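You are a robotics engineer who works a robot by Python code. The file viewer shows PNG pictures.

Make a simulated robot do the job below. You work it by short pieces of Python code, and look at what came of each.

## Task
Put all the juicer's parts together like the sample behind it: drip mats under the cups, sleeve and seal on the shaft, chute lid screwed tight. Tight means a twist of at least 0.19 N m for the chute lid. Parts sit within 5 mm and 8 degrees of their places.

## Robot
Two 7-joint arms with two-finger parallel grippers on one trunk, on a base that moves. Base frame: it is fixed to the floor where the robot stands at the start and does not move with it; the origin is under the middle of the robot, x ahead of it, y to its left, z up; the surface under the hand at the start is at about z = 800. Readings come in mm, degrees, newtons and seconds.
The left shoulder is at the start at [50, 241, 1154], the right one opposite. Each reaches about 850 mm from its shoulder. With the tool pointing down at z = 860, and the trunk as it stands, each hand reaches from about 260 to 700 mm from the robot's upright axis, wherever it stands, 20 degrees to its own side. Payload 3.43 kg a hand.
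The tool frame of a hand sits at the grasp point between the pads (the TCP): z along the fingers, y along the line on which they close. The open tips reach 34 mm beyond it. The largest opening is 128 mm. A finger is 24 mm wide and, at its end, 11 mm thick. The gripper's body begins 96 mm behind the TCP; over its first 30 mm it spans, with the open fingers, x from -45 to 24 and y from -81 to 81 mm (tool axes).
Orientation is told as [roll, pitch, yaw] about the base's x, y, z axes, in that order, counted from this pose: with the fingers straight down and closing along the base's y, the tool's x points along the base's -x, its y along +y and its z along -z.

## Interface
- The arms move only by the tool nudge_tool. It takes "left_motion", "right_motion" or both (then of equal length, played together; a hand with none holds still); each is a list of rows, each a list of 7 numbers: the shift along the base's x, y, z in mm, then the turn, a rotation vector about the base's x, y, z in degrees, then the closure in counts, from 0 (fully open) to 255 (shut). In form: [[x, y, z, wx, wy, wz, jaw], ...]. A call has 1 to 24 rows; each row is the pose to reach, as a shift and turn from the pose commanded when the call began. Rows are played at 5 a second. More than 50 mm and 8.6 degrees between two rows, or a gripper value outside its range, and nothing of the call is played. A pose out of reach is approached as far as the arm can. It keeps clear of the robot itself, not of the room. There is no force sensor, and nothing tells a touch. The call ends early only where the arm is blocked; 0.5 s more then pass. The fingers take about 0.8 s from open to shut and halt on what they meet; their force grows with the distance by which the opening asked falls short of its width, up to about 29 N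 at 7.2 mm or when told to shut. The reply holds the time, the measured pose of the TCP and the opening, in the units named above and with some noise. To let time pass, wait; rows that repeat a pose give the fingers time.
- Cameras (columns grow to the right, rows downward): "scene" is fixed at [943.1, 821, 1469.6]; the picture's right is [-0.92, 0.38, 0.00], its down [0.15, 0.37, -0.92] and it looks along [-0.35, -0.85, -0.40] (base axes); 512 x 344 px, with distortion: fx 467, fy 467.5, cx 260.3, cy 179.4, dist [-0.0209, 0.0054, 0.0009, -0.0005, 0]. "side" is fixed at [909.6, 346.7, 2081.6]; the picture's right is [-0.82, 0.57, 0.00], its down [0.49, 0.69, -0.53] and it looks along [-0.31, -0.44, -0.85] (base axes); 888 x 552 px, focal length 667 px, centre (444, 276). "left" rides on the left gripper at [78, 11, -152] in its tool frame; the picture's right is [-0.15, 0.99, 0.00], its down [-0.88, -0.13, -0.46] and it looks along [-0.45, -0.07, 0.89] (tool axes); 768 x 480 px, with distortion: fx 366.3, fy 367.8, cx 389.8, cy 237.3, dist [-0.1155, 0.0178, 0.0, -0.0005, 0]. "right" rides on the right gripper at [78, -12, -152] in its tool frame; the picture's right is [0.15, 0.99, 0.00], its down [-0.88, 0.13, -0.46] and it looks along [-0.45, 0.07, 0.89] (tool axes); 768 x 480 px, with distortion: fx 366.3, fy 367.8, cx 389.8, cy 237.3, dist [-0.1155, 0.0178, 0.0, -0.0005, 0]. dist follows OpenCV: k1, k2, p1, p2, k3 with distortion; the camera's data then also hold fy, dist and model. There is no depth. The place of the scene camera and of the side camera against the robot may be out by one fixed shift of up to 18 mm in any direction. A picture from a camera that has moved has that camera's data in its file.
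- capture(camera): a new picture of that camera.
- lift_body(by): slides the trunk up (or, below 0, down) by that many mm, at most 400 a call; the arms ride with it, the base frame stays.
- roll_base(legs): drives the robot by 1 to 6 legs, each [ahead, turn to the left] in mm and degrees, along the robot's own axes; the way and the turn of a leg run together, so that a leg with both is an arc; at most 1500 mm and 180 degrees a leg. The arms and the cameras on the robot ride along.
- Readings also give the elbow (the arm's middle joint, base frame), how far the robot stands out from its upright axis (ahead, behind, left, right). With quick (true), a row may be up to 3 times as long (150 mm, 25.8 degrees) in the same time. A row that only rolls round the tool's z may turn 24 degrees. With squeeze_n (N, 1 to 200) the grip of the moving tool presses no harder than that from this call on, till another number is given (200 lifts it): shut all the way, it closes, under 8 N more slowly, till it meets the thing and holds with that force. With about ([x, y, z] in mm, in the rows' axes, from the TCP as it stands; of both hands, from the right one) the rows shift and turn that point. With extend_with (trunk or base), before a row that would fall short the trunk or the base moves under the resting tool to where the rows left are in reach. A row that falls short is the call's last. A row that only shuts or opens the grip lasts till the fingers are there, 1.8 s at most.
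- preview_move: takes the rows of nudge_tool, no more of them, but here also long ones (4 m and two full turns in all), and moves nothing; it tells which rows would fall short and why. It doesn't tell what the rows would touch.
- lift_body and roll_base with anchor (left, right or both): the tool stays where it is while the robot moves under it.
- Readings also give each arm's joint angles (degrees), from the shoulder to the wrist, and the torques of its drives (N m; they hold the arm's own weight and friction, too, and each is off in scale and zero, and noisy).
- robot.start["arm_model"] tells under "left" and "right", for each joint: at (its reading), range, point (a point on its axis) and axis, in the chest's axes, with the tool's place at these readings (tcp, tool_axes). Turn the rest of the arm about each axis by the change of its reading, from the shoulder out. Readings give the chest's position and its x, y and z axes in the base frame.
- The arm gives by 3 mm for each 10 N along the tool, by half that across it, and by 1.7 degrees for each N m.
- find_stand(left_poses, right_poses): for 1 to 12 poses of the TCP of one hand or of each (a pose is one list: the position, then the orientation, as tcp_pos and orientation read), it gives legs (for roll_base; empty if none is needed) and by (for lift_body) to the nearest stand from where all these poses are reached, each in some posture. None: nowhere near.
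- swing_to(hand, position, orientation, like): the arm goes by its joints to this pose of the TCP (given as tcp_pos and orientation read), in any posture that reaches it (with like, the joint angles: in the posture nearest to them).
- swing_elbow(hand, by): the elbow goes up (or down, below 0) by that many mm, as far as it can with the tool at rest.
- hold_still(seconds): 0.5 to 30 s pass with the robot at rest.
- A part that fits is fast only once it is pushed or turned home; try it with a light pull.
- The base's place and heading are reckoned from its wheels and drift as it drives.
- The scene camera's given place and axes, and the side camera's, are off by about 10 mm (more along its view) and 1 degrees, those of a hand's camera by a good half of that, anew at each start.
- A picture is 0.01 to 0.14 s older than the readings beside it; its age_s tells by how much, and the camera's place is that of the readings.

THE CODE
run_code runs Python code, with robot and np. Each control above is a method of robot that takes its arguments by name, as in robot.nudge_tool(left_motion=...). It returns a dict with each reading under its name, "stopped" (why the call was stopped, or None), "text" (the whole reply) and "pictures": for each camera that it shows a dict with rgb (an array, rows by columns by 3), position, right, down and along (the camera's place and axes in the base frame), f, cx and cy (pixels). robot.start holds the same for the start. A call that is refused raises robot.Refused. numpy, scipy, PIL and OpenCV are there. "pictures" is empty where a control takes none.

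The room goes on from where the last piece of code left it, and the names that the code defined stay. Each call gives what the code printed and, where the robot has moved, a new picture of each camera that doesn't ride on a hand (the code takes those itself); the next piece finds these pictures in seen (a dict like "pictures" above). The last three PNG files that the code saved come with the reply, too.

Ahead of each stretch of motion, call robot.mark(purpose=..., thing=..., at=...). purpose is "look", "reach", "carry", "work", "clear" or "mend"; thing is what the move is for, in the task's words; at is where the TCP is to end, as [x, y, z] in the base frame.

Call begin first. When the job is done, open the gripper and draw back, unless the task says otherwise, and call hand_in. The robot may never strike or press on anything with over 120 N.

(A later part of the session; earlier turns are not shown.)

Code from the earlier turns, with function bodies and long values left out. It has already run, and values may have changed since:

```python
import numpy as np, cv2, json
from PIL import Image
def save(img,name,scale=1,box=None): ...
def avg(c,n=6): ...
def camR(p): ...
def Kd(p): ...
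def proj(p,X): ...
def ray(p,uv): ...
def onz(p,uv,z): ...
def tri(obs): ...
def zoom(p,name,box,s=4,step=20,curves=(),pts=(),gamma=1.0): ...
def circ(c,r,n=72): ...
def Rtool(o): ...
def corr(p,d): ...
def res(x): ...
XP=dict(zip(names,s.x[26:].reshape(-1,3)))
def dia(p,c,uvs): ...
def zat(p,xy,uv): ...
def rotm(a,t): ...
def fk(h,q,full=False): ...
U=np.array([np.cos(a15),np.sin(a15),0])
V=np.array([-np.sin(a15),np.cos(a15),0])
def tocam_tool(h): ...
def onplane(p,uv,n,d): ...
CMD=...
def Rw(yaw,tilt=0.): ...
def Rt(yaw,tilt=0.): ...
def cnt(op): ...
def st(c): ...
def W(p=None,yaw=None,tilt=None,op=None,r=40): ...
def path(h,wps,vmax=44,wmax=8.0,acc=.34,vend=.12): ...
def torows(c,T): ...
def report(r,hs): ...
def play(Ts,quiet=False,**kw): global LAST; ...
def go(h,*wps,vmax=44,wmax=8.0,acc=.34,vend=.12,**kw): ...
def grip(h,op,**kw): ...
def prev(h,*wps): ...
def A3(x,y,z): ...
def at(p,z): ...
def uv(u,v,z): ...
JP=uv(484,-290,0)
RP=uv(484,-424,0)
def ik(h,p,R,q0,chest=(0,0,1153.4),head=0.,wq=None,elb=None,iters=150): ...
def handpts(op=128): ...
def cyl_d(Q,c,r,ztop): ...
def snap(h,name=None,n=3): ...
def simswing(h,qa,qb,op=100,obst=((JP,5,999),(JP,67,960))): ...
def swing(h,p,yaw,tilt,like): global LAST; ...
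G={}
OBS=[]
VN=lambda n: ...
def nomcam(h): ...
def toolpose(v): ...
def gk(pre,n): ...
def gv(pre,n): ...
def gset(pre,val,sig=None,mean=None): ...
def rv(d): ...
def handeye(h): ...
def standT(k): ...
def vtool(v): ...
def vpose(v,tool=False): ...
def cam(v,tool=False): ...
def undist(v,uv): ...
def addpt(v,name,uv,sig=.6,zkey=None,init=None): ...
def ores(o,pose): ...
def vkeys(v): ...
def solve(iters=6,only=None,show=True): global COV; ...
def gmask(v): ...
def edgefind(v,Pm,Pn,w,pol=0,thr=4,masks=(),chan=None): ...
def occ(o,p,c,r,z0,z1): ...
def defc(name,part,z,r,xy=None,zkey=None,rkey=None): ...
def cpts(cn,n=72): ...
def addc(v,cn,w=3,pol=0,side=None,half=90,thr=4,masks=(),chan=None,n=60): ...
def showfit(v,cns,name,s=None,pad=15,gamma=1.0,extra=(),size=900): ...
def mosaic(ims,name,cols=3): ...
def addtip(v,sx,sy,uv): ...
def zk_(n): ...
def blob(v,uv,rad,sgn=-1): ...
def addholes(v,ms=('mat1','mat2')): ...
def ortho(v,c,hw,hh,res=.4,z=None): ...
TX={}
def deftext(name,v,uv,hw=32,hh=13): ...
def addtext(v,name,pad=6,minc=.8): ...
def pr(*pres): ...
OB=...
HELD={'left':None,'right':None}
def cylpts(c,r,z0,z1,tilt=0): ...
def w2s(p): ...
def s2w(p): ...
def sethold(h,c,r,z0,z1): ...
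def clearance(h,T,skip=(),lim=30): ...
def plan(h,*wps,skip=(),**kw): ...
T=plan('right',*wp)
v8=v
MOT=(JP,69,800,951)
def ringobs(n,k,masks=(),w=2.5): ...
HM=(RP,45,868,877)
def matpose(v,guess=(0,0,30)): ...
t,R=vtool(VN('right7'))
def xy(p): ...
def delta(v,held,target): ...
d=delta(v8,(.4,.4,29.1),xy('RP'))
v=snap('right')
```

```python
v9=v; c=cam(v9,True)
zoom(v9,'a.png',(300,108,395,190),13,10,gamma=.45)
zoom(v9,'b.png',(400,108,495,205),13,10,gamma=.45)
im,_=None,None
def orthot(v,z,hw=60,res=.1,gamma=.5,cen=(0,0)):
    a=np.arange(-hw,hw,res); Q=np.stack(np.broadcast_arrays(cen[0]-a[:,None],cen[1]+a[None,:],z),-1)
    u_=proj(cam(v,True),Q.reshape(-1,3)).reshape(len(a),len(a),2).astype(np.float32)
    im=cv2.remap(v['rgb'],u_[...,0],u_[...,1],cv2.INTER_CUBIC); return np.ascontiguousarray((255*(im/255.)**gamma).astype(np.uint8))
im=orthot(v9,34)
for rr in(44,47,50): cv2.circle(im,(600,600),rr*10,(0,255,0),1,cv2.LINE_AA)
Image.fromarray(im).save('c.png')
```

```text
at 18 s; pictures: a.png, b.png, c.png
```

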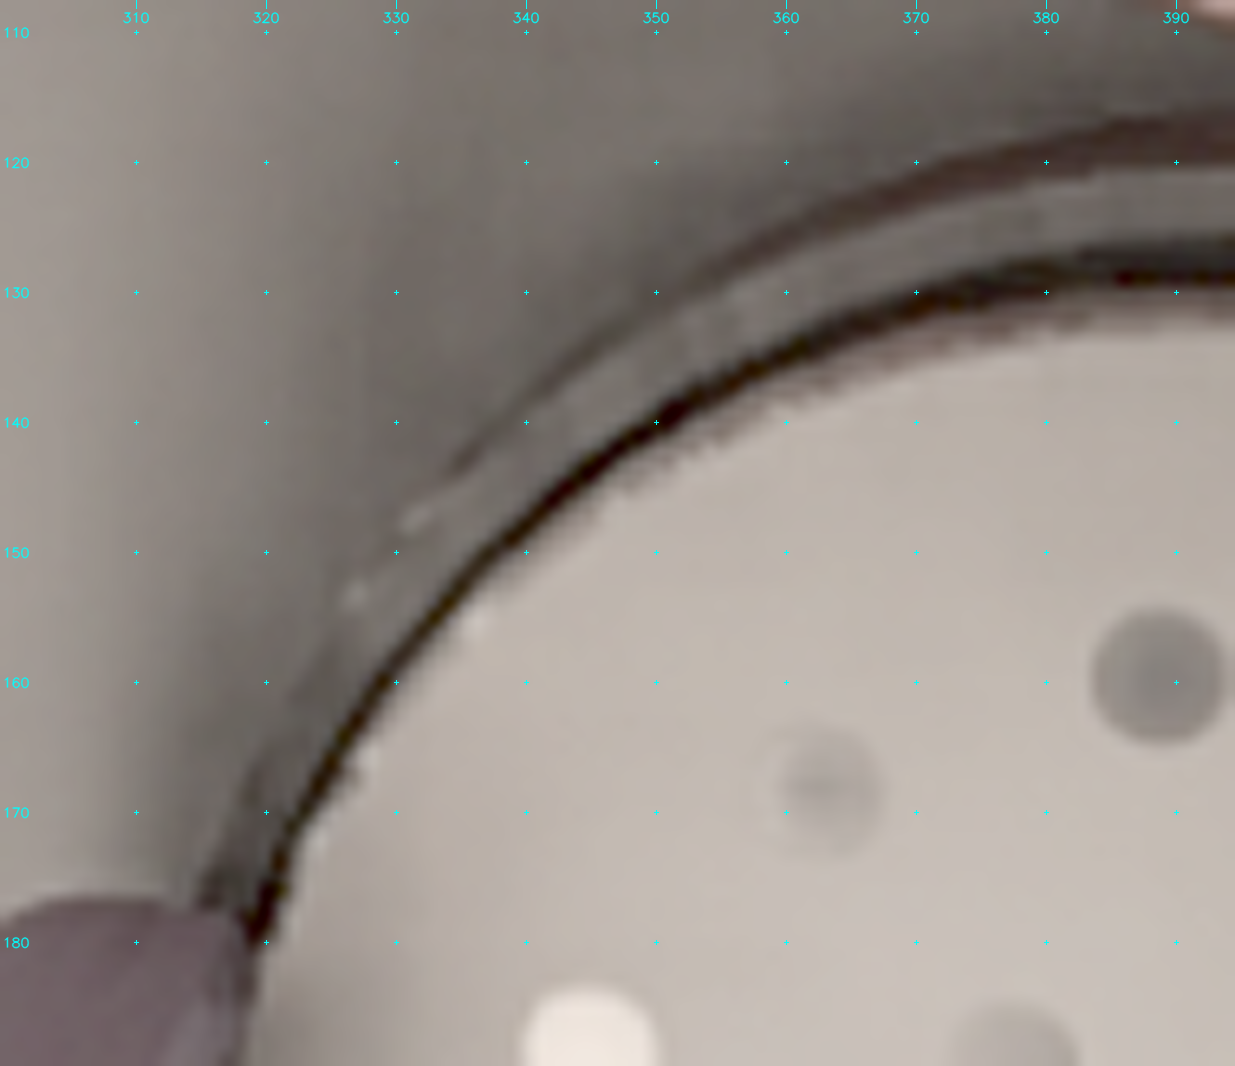

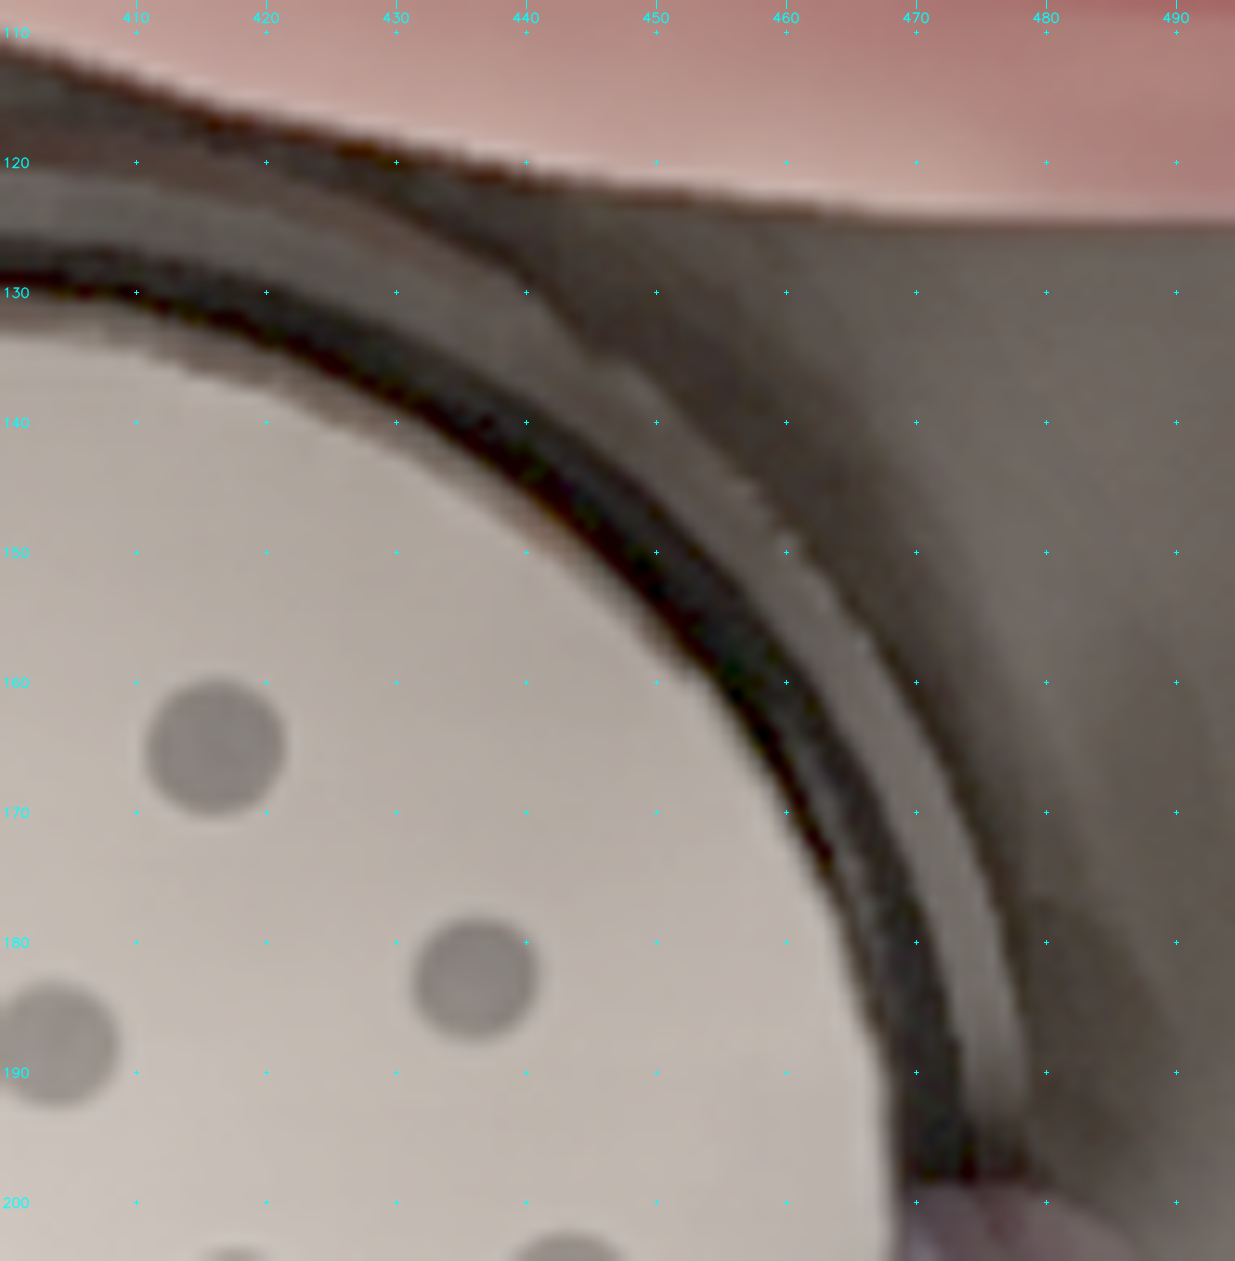

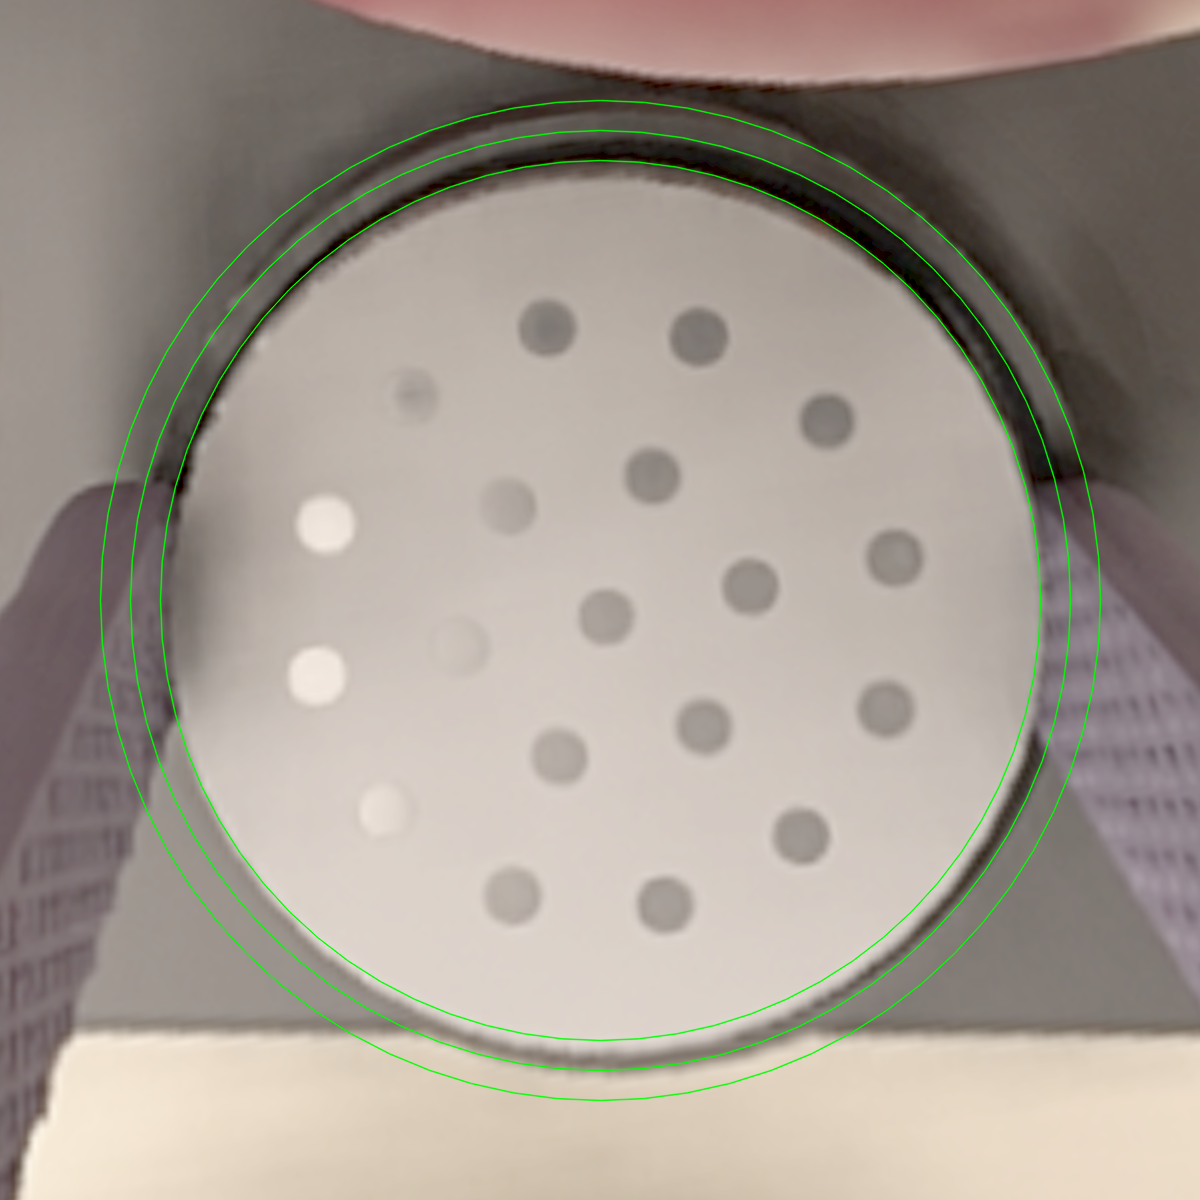

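```python
R=Rt(CMD['right']['yaw']); p=CMD['right']['p']+R@A3(.3,1.0,0); p[2]=860.5
q=st(CMD['right']); q[:3]=p; q2=q.copy(); q2[5]=96
r=play({'right':np.array([q,q,q2])})
robot.mark(purpose='clear',thing='drip mat',at=list(map(float,at(p,925))))
HELD['right']=None
r=go('right',W(at(p,925),op=100))
v=snap('right'); v10=v; print(v['name'],addtext(v,'P'))
G['ring.z']=826; G['ring.ri']=45.4; G['ring.ro']=48.3
zoom(v,'r.png',(200,20,520,280),4.5,0,curves=[proj(cam(v),cpts(k)) for k in('RP:in','RP:out')]+[proj(cam(v),circ(at(xy('RP'),817),43))],gamma=.55)
```

```text
right cmd [ 354.8 -535.3  860.5] -105.0 0.0 err [0.4 0.1 1.4] [ 0.07 -0.12 -0.1 ] open 96.5 
   q [107.2, 92.3, -116.6, 98.9, -92.2, 80.5, -68.0] tau [4.15, -4.26, 5.32, -0.08, 0.09, 0.01, -0.14] elbow [60.8, -551.3, 1144.9]
   t 19.2 chest [0.0, -1.0, 1152.9] stopped None
right cmd [ 354.8 -535.3  925. ] -105.0 0.0 err [ 1.7 -0.8  1.1] [0.15 0.17 0.1 ] open 100.2 
   q [110.8, 92.8, -108.4, 99.4, -90.5, 92.7, -68.2] tau [4.46, -5.09, 6.46, 0.2, 0.09, 0.14, -0.1] elbow [55.0, -552.5, 1147.9]
   t 20.5 chest [-0.2, -0.2, 1152.4] stopped None
right10 ('P', 'no', 0.65)
at 20 s; pictures: scene, side, r.png
```

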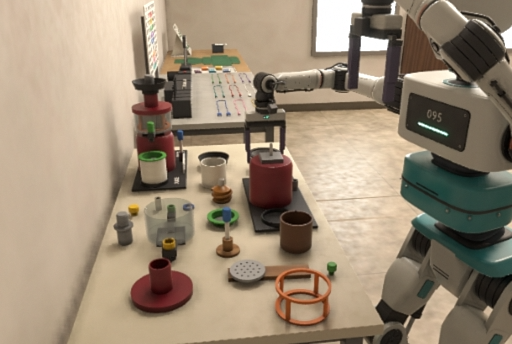

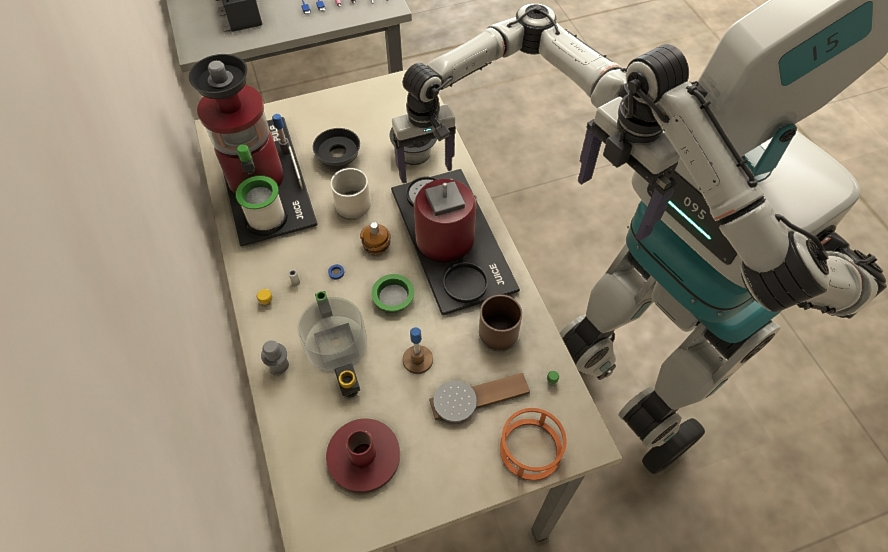

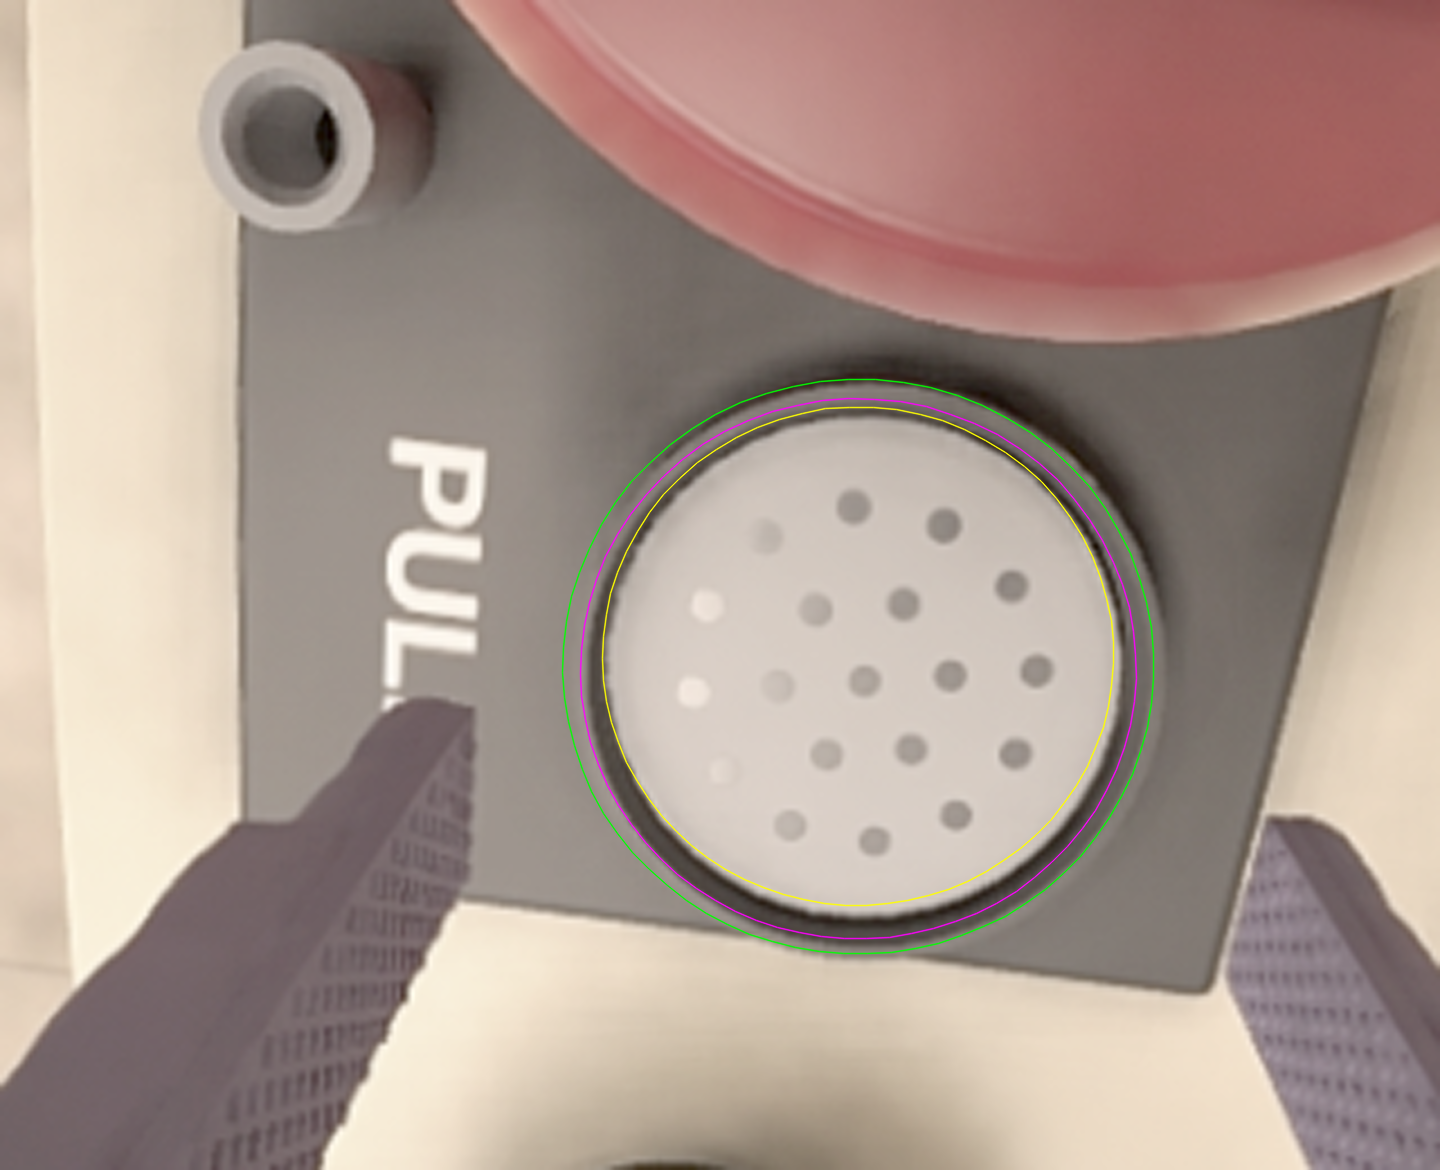

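```python
OBS[:]=[o for o in OBS if o['name'][:2] not in('RP','RJ')]
def deftext(name,v,uv,hw=32,hh=13):
    c=onz(cam(v),uv,G['text.z'])[0]; TX[name]=(ortho(v,c,hw,hh)[0].astype(np.float32).mean(2),hw,hh); addpt(v,'T'+name,uv,.25,'text.z',c)
deftext('PU',VN('right0'),(266,81),14,12)
for n in('right4','right8','right9','right10','left0'): print(n,addtext(VN(n),'PU',4))
G['RP.x']+=1; G['RP.y']-=.5
for it in range(2):
    for n,k in(('right0','RP'),('right0','RJ'),('right4','RP'),('right4','RJ'),('left0','RJ'),('right5','RJ')):
        addc(n,k+':in',2.5,1,'far',75,2,[MOT]); addc(n,k+':out',2.5,-1,'near',70,2,[MOT])
    addc(v10,'RP:in',2,1,None,90,2); addc(v10,'RP:out',2,-1,'near',80,2)
    addc(v9,'RP:in',2.5,1,'near',80,2); addc(v9,'RP:out',2.5,-1,'near',80,2); addc(v8,'RP:out',2.5,-1,'near',70,2)
    for n in('right9','right10'): addc(n,'holder:out',2.5,0,None,110,n=24)
    solve(show=it==1)
pr('RP','RJ','ring','holder','text','mats')
for n in('right8','right9','right10'): print(np.round(gv('dv_'+n,6),2),np.round(vtool(VN(n))[0]-VN(n)['cmd'][:3],1))
mosaic([showfit(n,[k+':in',k+':out'],None,size=480,gamma=.6,pad=8) for n,k in(('right0','RP'),('right9','RP'),('right10','RP'),('right0','RJ'),('right4','RJ'),('left0','RJ'))],'a.png',3)
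m2=A3(G['Pmat2.0'],G['Pmat2.1'],0)
T=plan('right',W(at(CMD['right']['p'],985)+8*U,r=50),W(uv(610,-370,1010),yaw=-92,r=90),W(at(m2,1005),yaw=-62,r=70),W(at(m2,875),yaw=-60))
```

```text
right4 ('PU', 0.97, -0.1, -0.0)
right8 ('PU', 0.99, 0.1, -0.9)
right9 ('PU', 0.99, 0.6, -0.4)
right10 ('PU', 1.0, 1.2, -1.2)
left0 ('PU', 0.87, 0.1, -0.4)
scene [ 3.56  5.43 -5.21 -0.14 -0.31 -0.37] side [-0.46  1.74 11.44 -0.2   0.31  0.29] left [-0.88 -5.43 10.07 -0.   -0.17  0.54] right [-1.16  3.33 -8.48 -0.29 -0.01 -0.28] 
bad: [('side0', 'Ppl_FL', 1.0), ('right4', 'Psq_NR', 0.9), ('right4', 'Pbcup', 1.1), ('right5', 'Ppl_NL', 1.6), ('right4', 'tip', 0.9), ('right4', 'RP:in', 1.0), ('right4', 'RJ:in', 1.8)]
RP x=356.3(0.4) y=-536.0(0.4)
RJ x=426.6(0.4) y=-275.3(0.4)
ring z=823.5(1.0) ri=46.2(0.1) ro=49.0(0.1) zf=810.7(-1.0)
holder x=288.6(0.3) y=-442.3(0.3) z_out=847.1(0.9) r_out=12.0(0.1) r_in=7.7(-1.0)
text z=811.5(0.9)
mats z=817.5(1.0) r=43.0(-1.0) zb=812.0(-1.0)
[ 0.55  0.17 -0.31 -0.01 -0.03 -0.01] [ 0.8  0.  -0. ]
[ 0.43  0.1   0.29  0.    0.01 -0.02] [0.7 0.5 2.6]
[-0.39  0.61 -0.54  0.03  0.01 -0.03] [ 0.6 -0.2 -0.2]
20 rows: every row is in reach | near: {'motor': (23, 5.8), 'square': (21, 7.0), 'mat2': (25, 20.0)}
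at 20 s; pictures: scene, side, a.png
```

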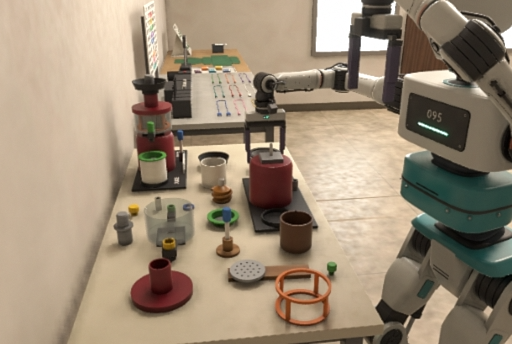

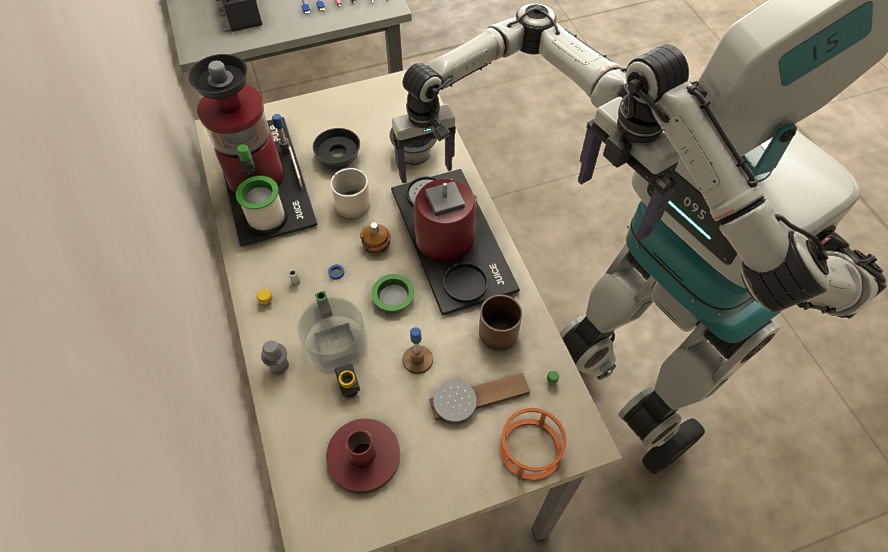

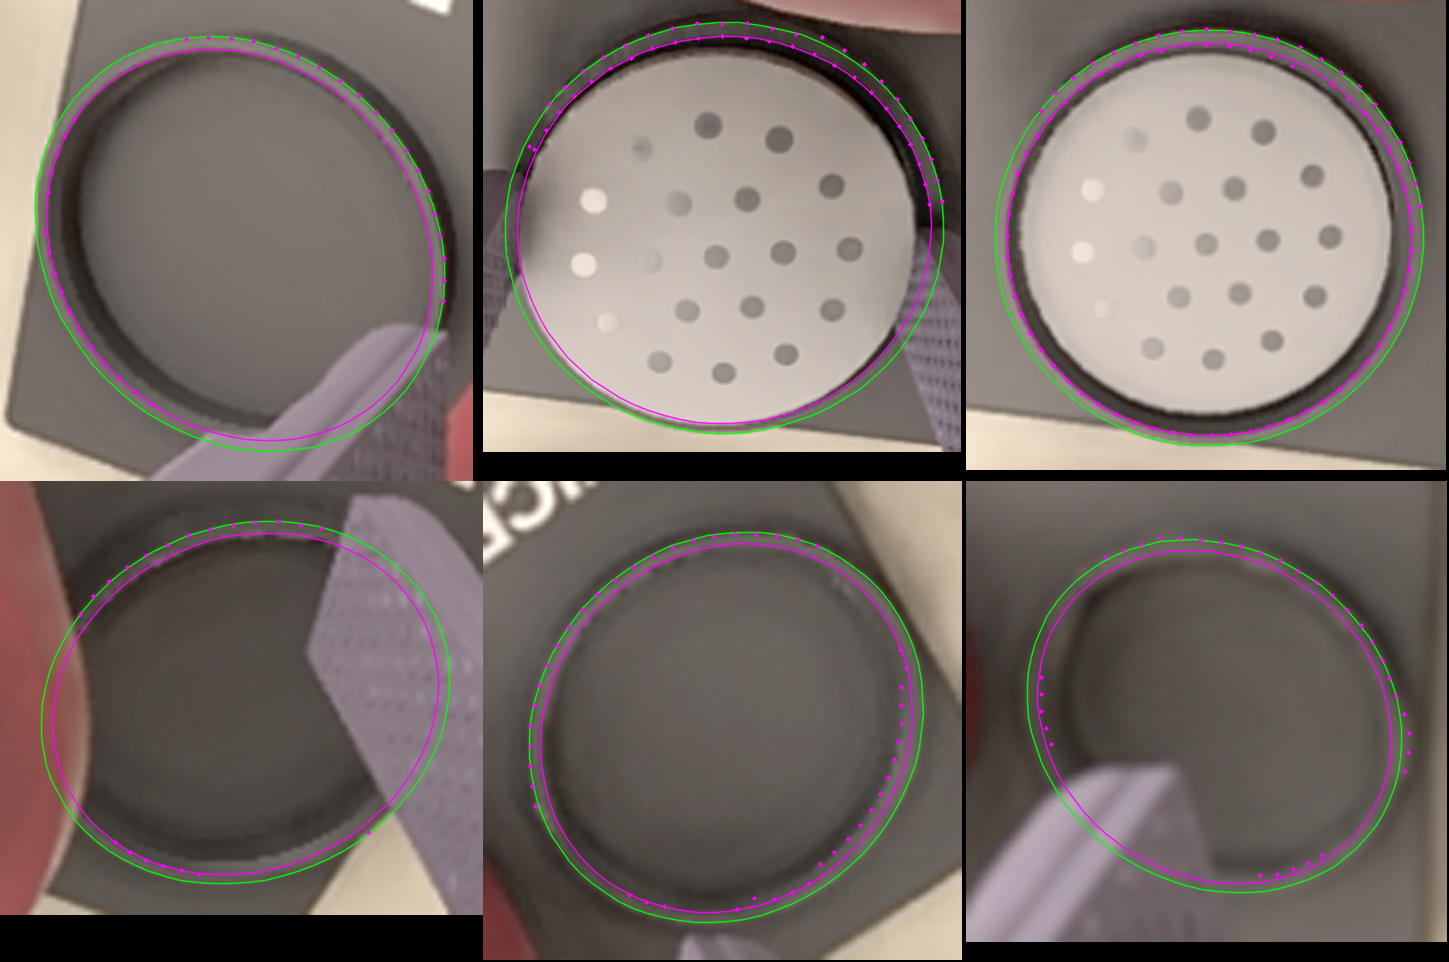

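```python
OBS[:]=[o for o in OBS if not(o['name'] in('RJ:in','RP:in') and o['v']['name'] in('right4','left0'))]
robot.mark(purpose='reach',thing='drip mat',at=list(map(float,at(m2,846))))
r=play({'right':T})
v=snap('right'); b=blob(v,proj(cam(v),at(m2,G['mats.z']))[0],8); addpt(v,'Pmat2',b,.35,'mats.z'); print(addholes(v,['mat2']))
solve(); pr('Pmat2','mats'); print(np.round(vtool(v)[0]-v['cmd'][:3],1))
zoom(v,'r.png',(0,0,768,480),2,40)
```

```text
right cmd [604.9 -62.2 875. ] -60.0 0.0 err [ 1.1  0.5 -1.2] [ 0.   0.  -0.2] open 100.2 
   q [89.5, 1.9, -100.6, 41.0, -82.3, 82.8, -81.1] tau [15.98, -0.45, 4.24, -0.47, 0.11, 0.06, -0.08] elbow [359.4, -233.5, 1145.6]
   t 25.0 chest [-0.3, -0.2, 1152.3] stopped None
6
scene [ 3.21  6.53 -5.78 -0.17 -0.32 -0.35] side [-0.99  2.77 11.05 -0.23  0.29  0.31] left [-0.84 -5.27 10.19 -0.05 -0.17  0.55] right [-0.99  3.29 -8.57 -0.28  0.03 -0.26] 
bad: [('side0', 'Ppl_FL', 1.0), ('right4', 'Psq_NR', 0.9), ('right4', 'Pbcup', 1.1), ('right5', 'Ppl_NL', 1.5), ('right4', 'tip', 0.8)]
Pmat2 0=604.9(0.5) 1=-62.2(0.4)
mats z=816.9(0.9) r=43.0(-1.0) zb=812.0(-1.0)
[ 0.4 -0.2 -0.5]
at 25 s; pictures: scene, side, r.png
```

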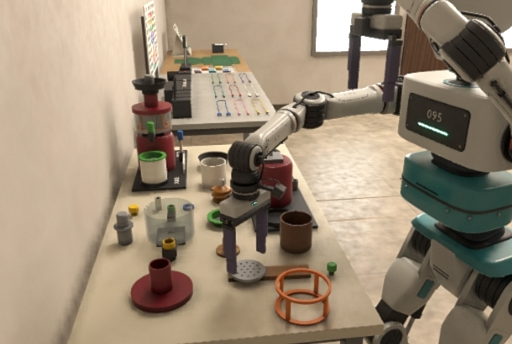

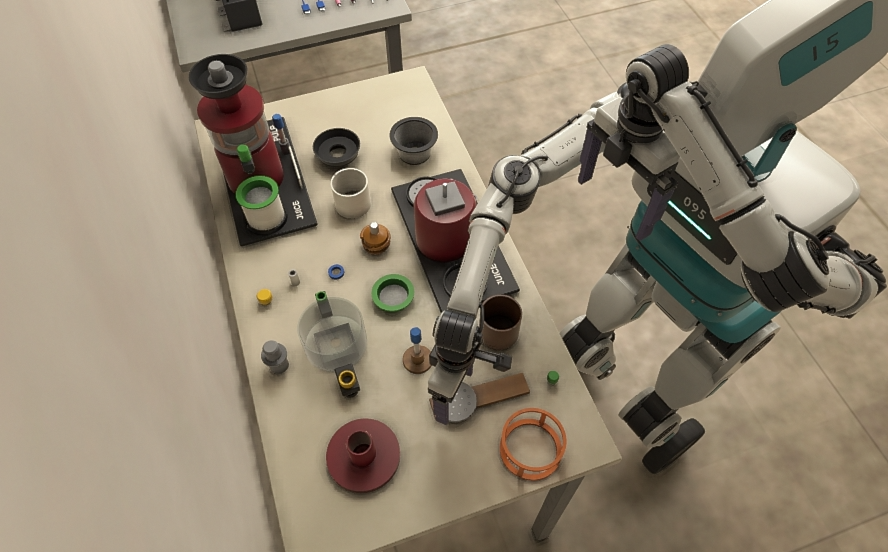

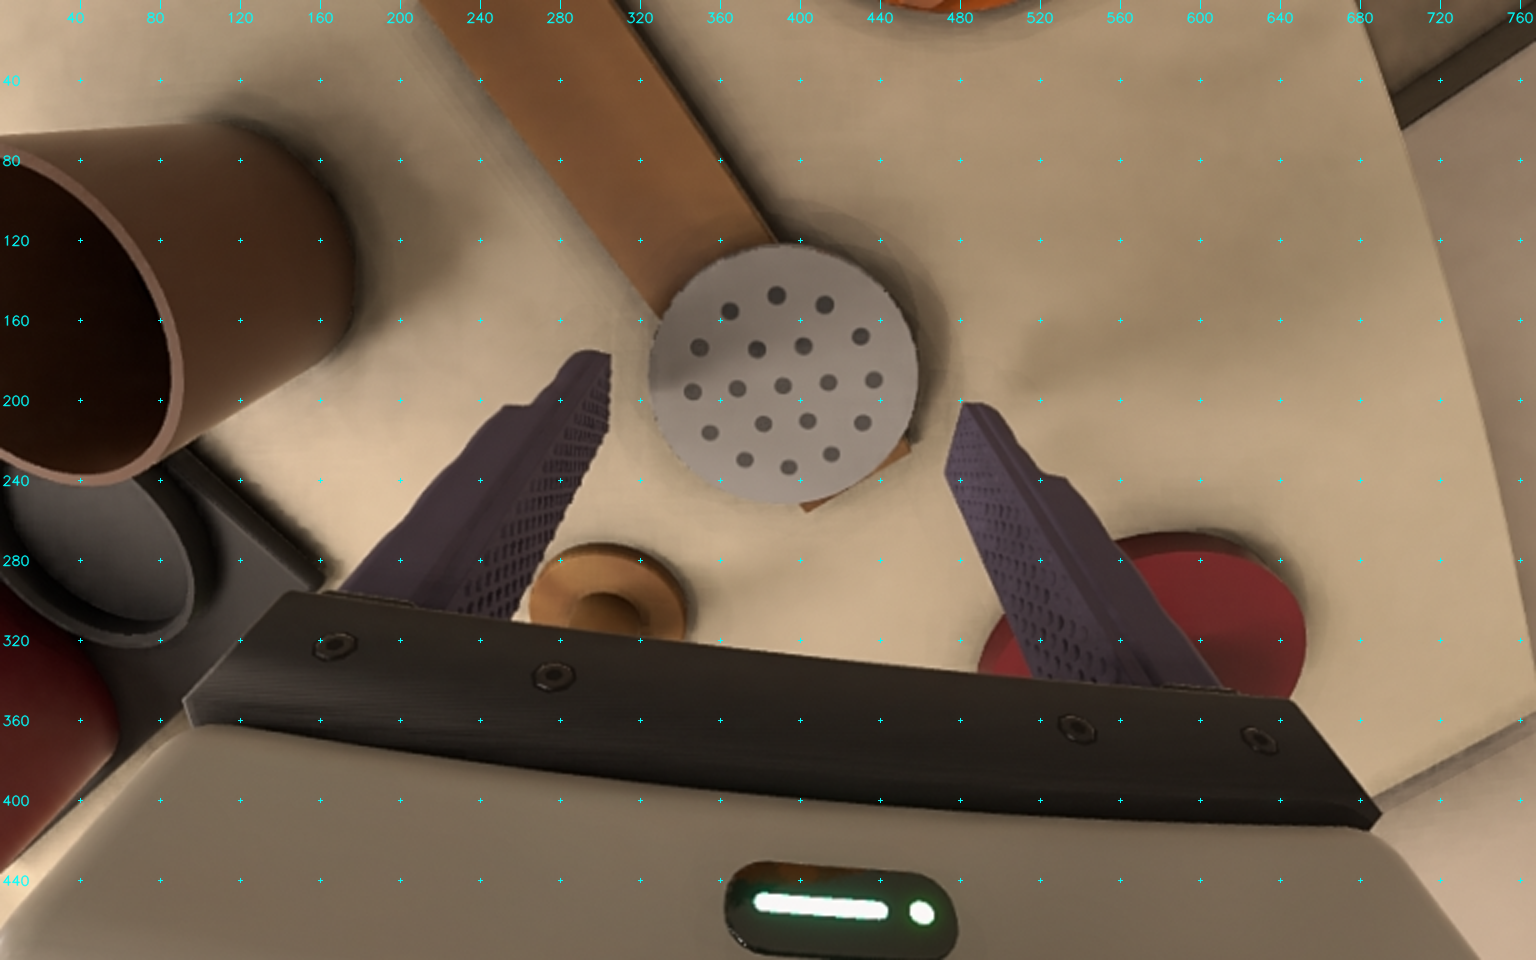

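```python
d=delta(v,(0,0,0),A3(G['Pmat2.0'],G['Pmat2.1'],0))
r=go('right',W(at(CMD['right']['p']+d,847)),quiet=True); r=grip('right',81)
del OB['mat2']; sethold('right',CMD['right']['p'],43,812,817)
RJ=xy('RJ'); RP=xy('RP')
T=plan('right',W(at(m2,975),r=80),W(at(RJ,985)+8*V,yaw=-103,r=70),W(at(RJ,866),yaw=-105))
if abs(r['right_opening']-85.2)<1.5:
    robot.mark(purpose='carry',thing='drip mat',at=list(map(float,at(RJ,860))))
    r=play({'right':T}); v=snap('right'); print(v['name'],addtext(v,'J'))
    print(addc(v,'RJ:in',2.5,1,'near',80,2),addc(v,'RJ:out',2.5,-1,'near',80,2)); solve()
    print(matpose(v)); t,R=vtool(v); print('ring in tool',R.T@(at(xy('RJ'),G['ring.z'])-t))
    zoom(v,'r.png',(220,60,540,310),4.5,0,curves=[proj(cam(v),cpts(k)) for k in('RJ:in','RJ:out')],gamma=.55)
```

```text
right cmd [604.6 -62.  847. ] -60.0 0.0 err [1.3 0.2 1.1] [ 0.   0.  -0.1] open 85.0 
   q [86.8, 1.1, -101.3, 39.3, -83.2, 80.4, -81.9] tau [15.63, -1.5, 3.92, -0.88, 0.06, 0.08, -0.09] elbow [359.3, -226.9, 1131.5]
   t 26.8 chest [-0.3, -0.2, 1152.3] stopped None
14 rows: every row is in reach | near: {'motor': (24, 14.0)}
right cmd [ 426.8 -275.3  866. ] -105.0 0.0 err [0.9 0.7 1. ] [-0.05  0.22  0.2 ] open 85.0 
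   q [98.4, 57.3, -109.8, 110.0, -90.0, 76.6, -23.3] tau [9.43, -2.06, 5.71, -0.31, 0.07, 0.03, -0.12] elbow [229.5, -490.8, 1170.5]
   t 30.0 chest [-0.3, -0.2, 1152.3] stopped None
right12 ('J', 'no', 0.77)
23 16
scene [ 3.22  6.5  -5.8  -0.17 -0.32 -0.34] side [-1.03  2.71 11.04 -0.23  0.29  0.31] left [-0.85 -5.26 10.19 -0.05 -0.17  0.55] right [-1.    3.34 -8.57 -0.3   0.03 -0.27] 
bad: [('side0', 'Ppl_FL', 1.0), ('right4', 'Psq_NR', 0.9), ('right4', 'Pbcup', 1.1), ('right5', 'Ppl_NL', 1.5), ('right4', 'tip', 0.8), ('right12', 'RJ:in', 1.5)]
(array([392.0658423 , 209.23799582]), [array([ 1.2,  0.1, 28. ]), array([ 0.8,  0.2, 29. ]), array([ 0.3,  0.3, 30. ]), array([-0.1,  0.3, 31. ])])
ring in tool [-0.31187539 -0.16389609 43.37073147]
at 30 s; pictures: scene, side, r.png
```

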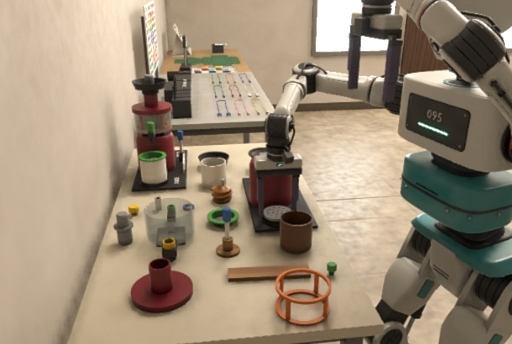

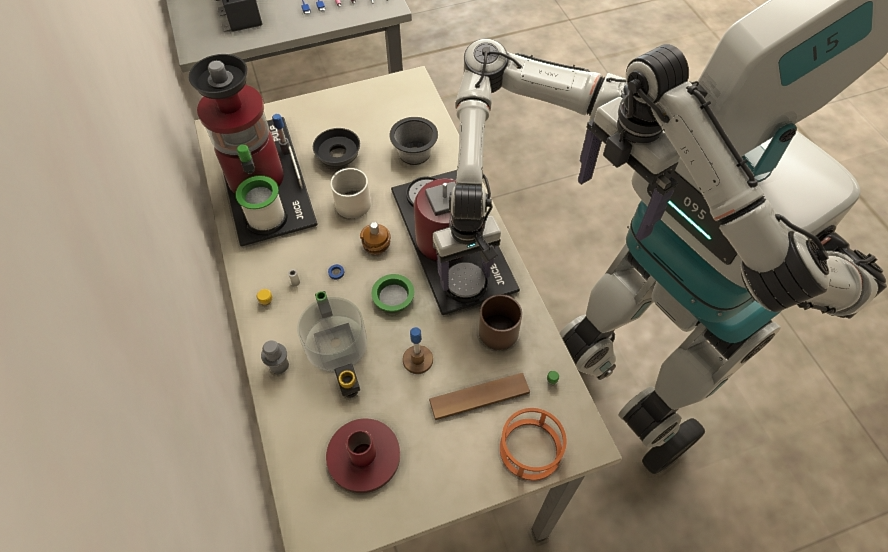

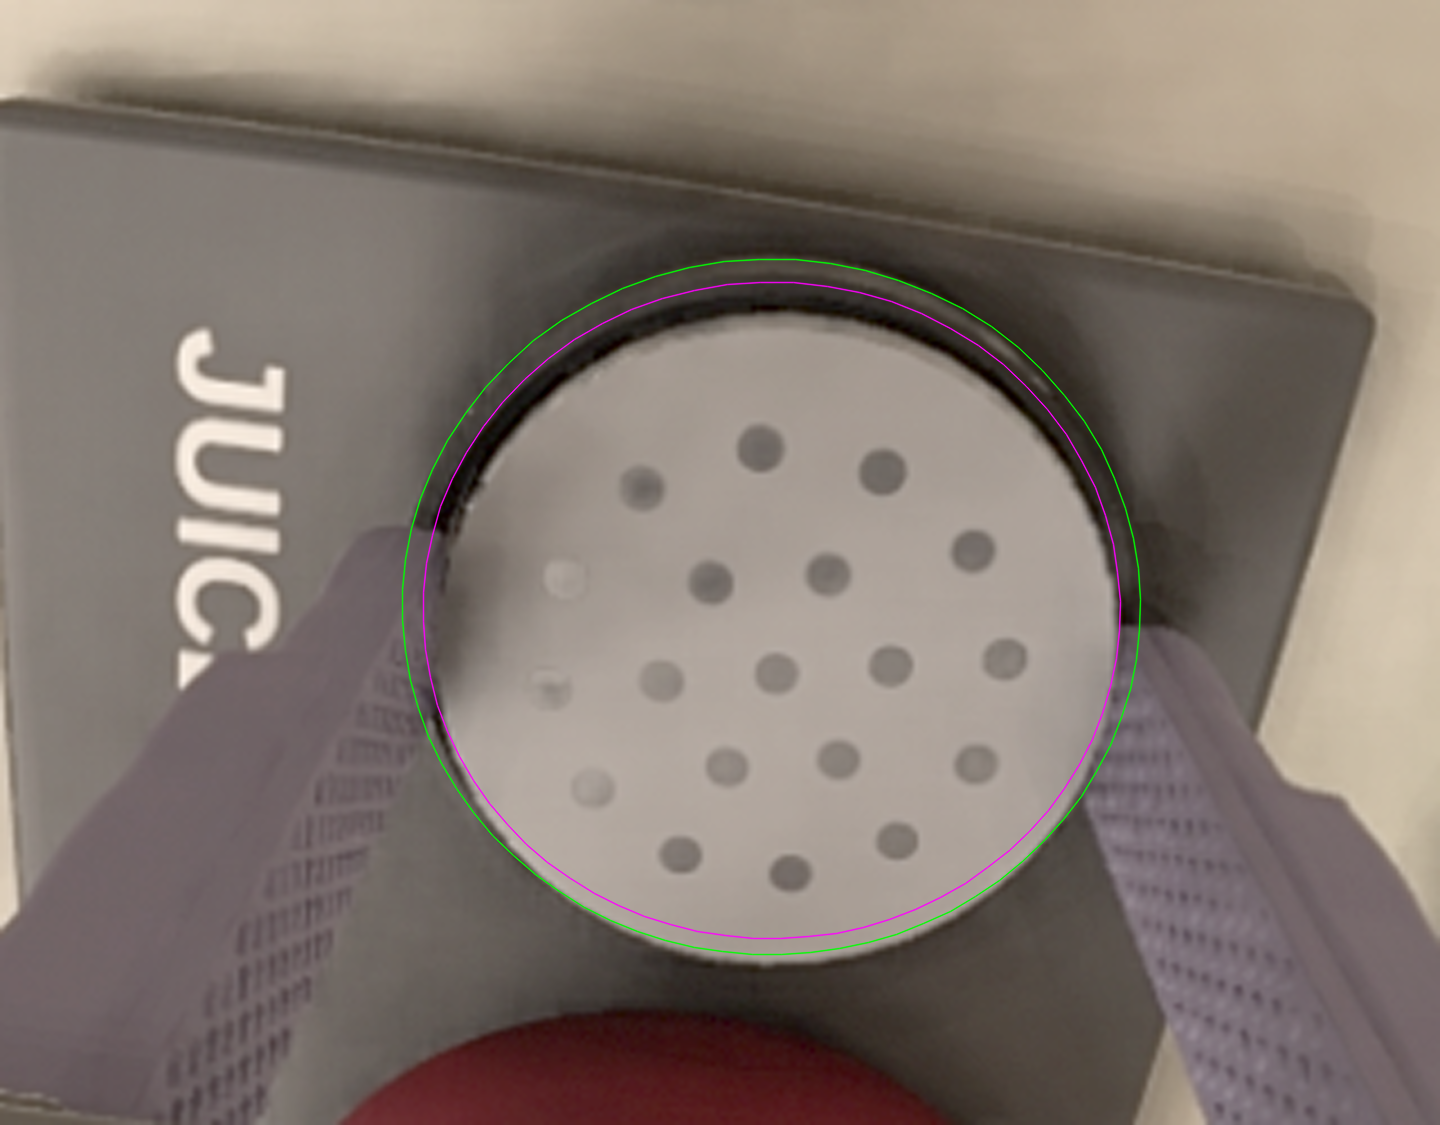

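```python
OBS[:]=[o for o in OBS if not(o['name']=='RJ:in' and o['v']['name']=='right12')]
d=delta(v,(.3,.3,30),RJ)
r=go('right',W(at(CMD['right']['p']+d,859.3)))
r=grip('right',96); HELD['right']=None
defc('out','bcup',881,43,XP['bcup']); defc('in','bcup',None,40,None,'bcup.z_out'); defc('bot','bcup',800,None,None,'table.z','bcup.r_out')
defc('out','wcup',884,43,XP['wcup']); defc('in','wcup',None,40,None,'wcup.z_out'); defc('bot','wcup',None,None,None,'table.z','wcup.r_out')
for it in range(2):
    for n in('right0','right4','right5','right6','right11','left0','side0'):
        addc(n,'bcup:in',3 if it==0 else 2,1,None,thr=3); addc(n,'bcup:out',3 if it==0 else 2,0,'far',70)
    for n in('right8','right9','right10','side0'):
        addc(n,'wcup:in',5 if it==0 else 2,1,None,thr=3); addc(n,'wcup:out',4 if it==0 else 2,-1,None,70)
    solve(show=it==1)
pr('bcup','wcup')
mosaic([showfit(n,[k+':in',k+':out',k+':bot'],None,size=480,gamma=.7,pad=8) for n,k in(('right4','bcup'),('right11','bcup'),('scene0','bcup'),('right8','wcup'),('right10','wcup'),('side0','wcup'))],'a.png',3)
robot.mark(purpose='reach',thing='pulp cup',at=list(map(float,at(xy('bcup'),886))))
T=plan('right',W(at(RJ,935),op=104,r=50),W(at(xy('bcup'),945),op=108,r=0))
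r=play({'right':T}); v=snap('right'); zoom(v,'r.png',(0,0,768,480),2,0,curves=[proj(cam(v),cpts(k)) for k in('bcup:in','bcup:out')])
```

```text
right cmd [ 426.2 -275.8  859.3] -105.0 0.0 err [-1.2  0.7  1.4] [-0.1   0.03  0.3 ] open 85.0 
   q [97.7, 57.4, -110.1, 110.1, -90.7, 75.9, -23.2] tau [8.39, -1.18, 5.37, 0.1, -0.22, -0.46, -0.09] elbow [233.1, -493.0, 1171.9]
   t 30.6 chest [-0.0, -0.0, 1153.0] stopped None
right cmd [ 426.2 -275.8  859.3] -105.0 0.0 err [-1.2  1.   1.4] [-0.1   0.03  0.3 ] open 95.9 
   q [97.7, 57.5, -110.1, 110.2, -90.7, 75.9, -23.1] tau [8.38, -2.24, 4.8, -0.4, -0.07, -0.11, -0.15] elbow [233.1, -493.0, 1171.9]
   t 31.4 chest [0.3, -0.1, 1152.9] stopped None
scene [ 2.98  6.75 -6.2  -0.18 -0.34 -0.32] side [-1.82  3.11 10.34 -0.24  0.25  0.32] left [-0.95 -5.16 10.08 -0.07 -0.19  0.55] right [-1.07  3.28 -8.62 -0.29  0.01 -0.28] 
bad: [('side0', 'Ppl_FL', 1.0), ('right4', 'Psq_NR', 1.0), ('right4', 'Pbcup', 1.1), ('right5', 'Ppl_NL', 1.6), ('right4', 'tip', 0.9), ('side0', 'bcup:out', 1.4)]
bcup x=434.1(0.3) y=-142.3(0.3) z_out=882.0(0.8) r_out=42.9(0.1) r_in=39.6(0.1)
wcup x=513.6(0.7) y=-621.3(0.8) z_out=881.7(1.1) r_out=43.3(0.2) r_in=39.7(0.2)
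8 rows: every row is in reach | near: {'motor': (21, 0.0), 'bcup': (29, 5.8)}
right cmd [ 434.1 -142.3  945. ] -105.0 0.0 err [ 0.4 -0.1  1. ] [ 0.05 -0.22  0.1 ] open 108.5 
   q [105.3, 36.9, -103.2, 106.6, -79.6, 82.6, -7.4] tau [11.49, -0.81, 6.28, -0.92, 0.03, -0.03, -0.17] elbow [303.7, -412.3, 1215.4]
   t 33.5 chest [0.2, -0.2, 1150.1] stopped None
at 34 s; pictures: scene, side, a.png, r.png
```

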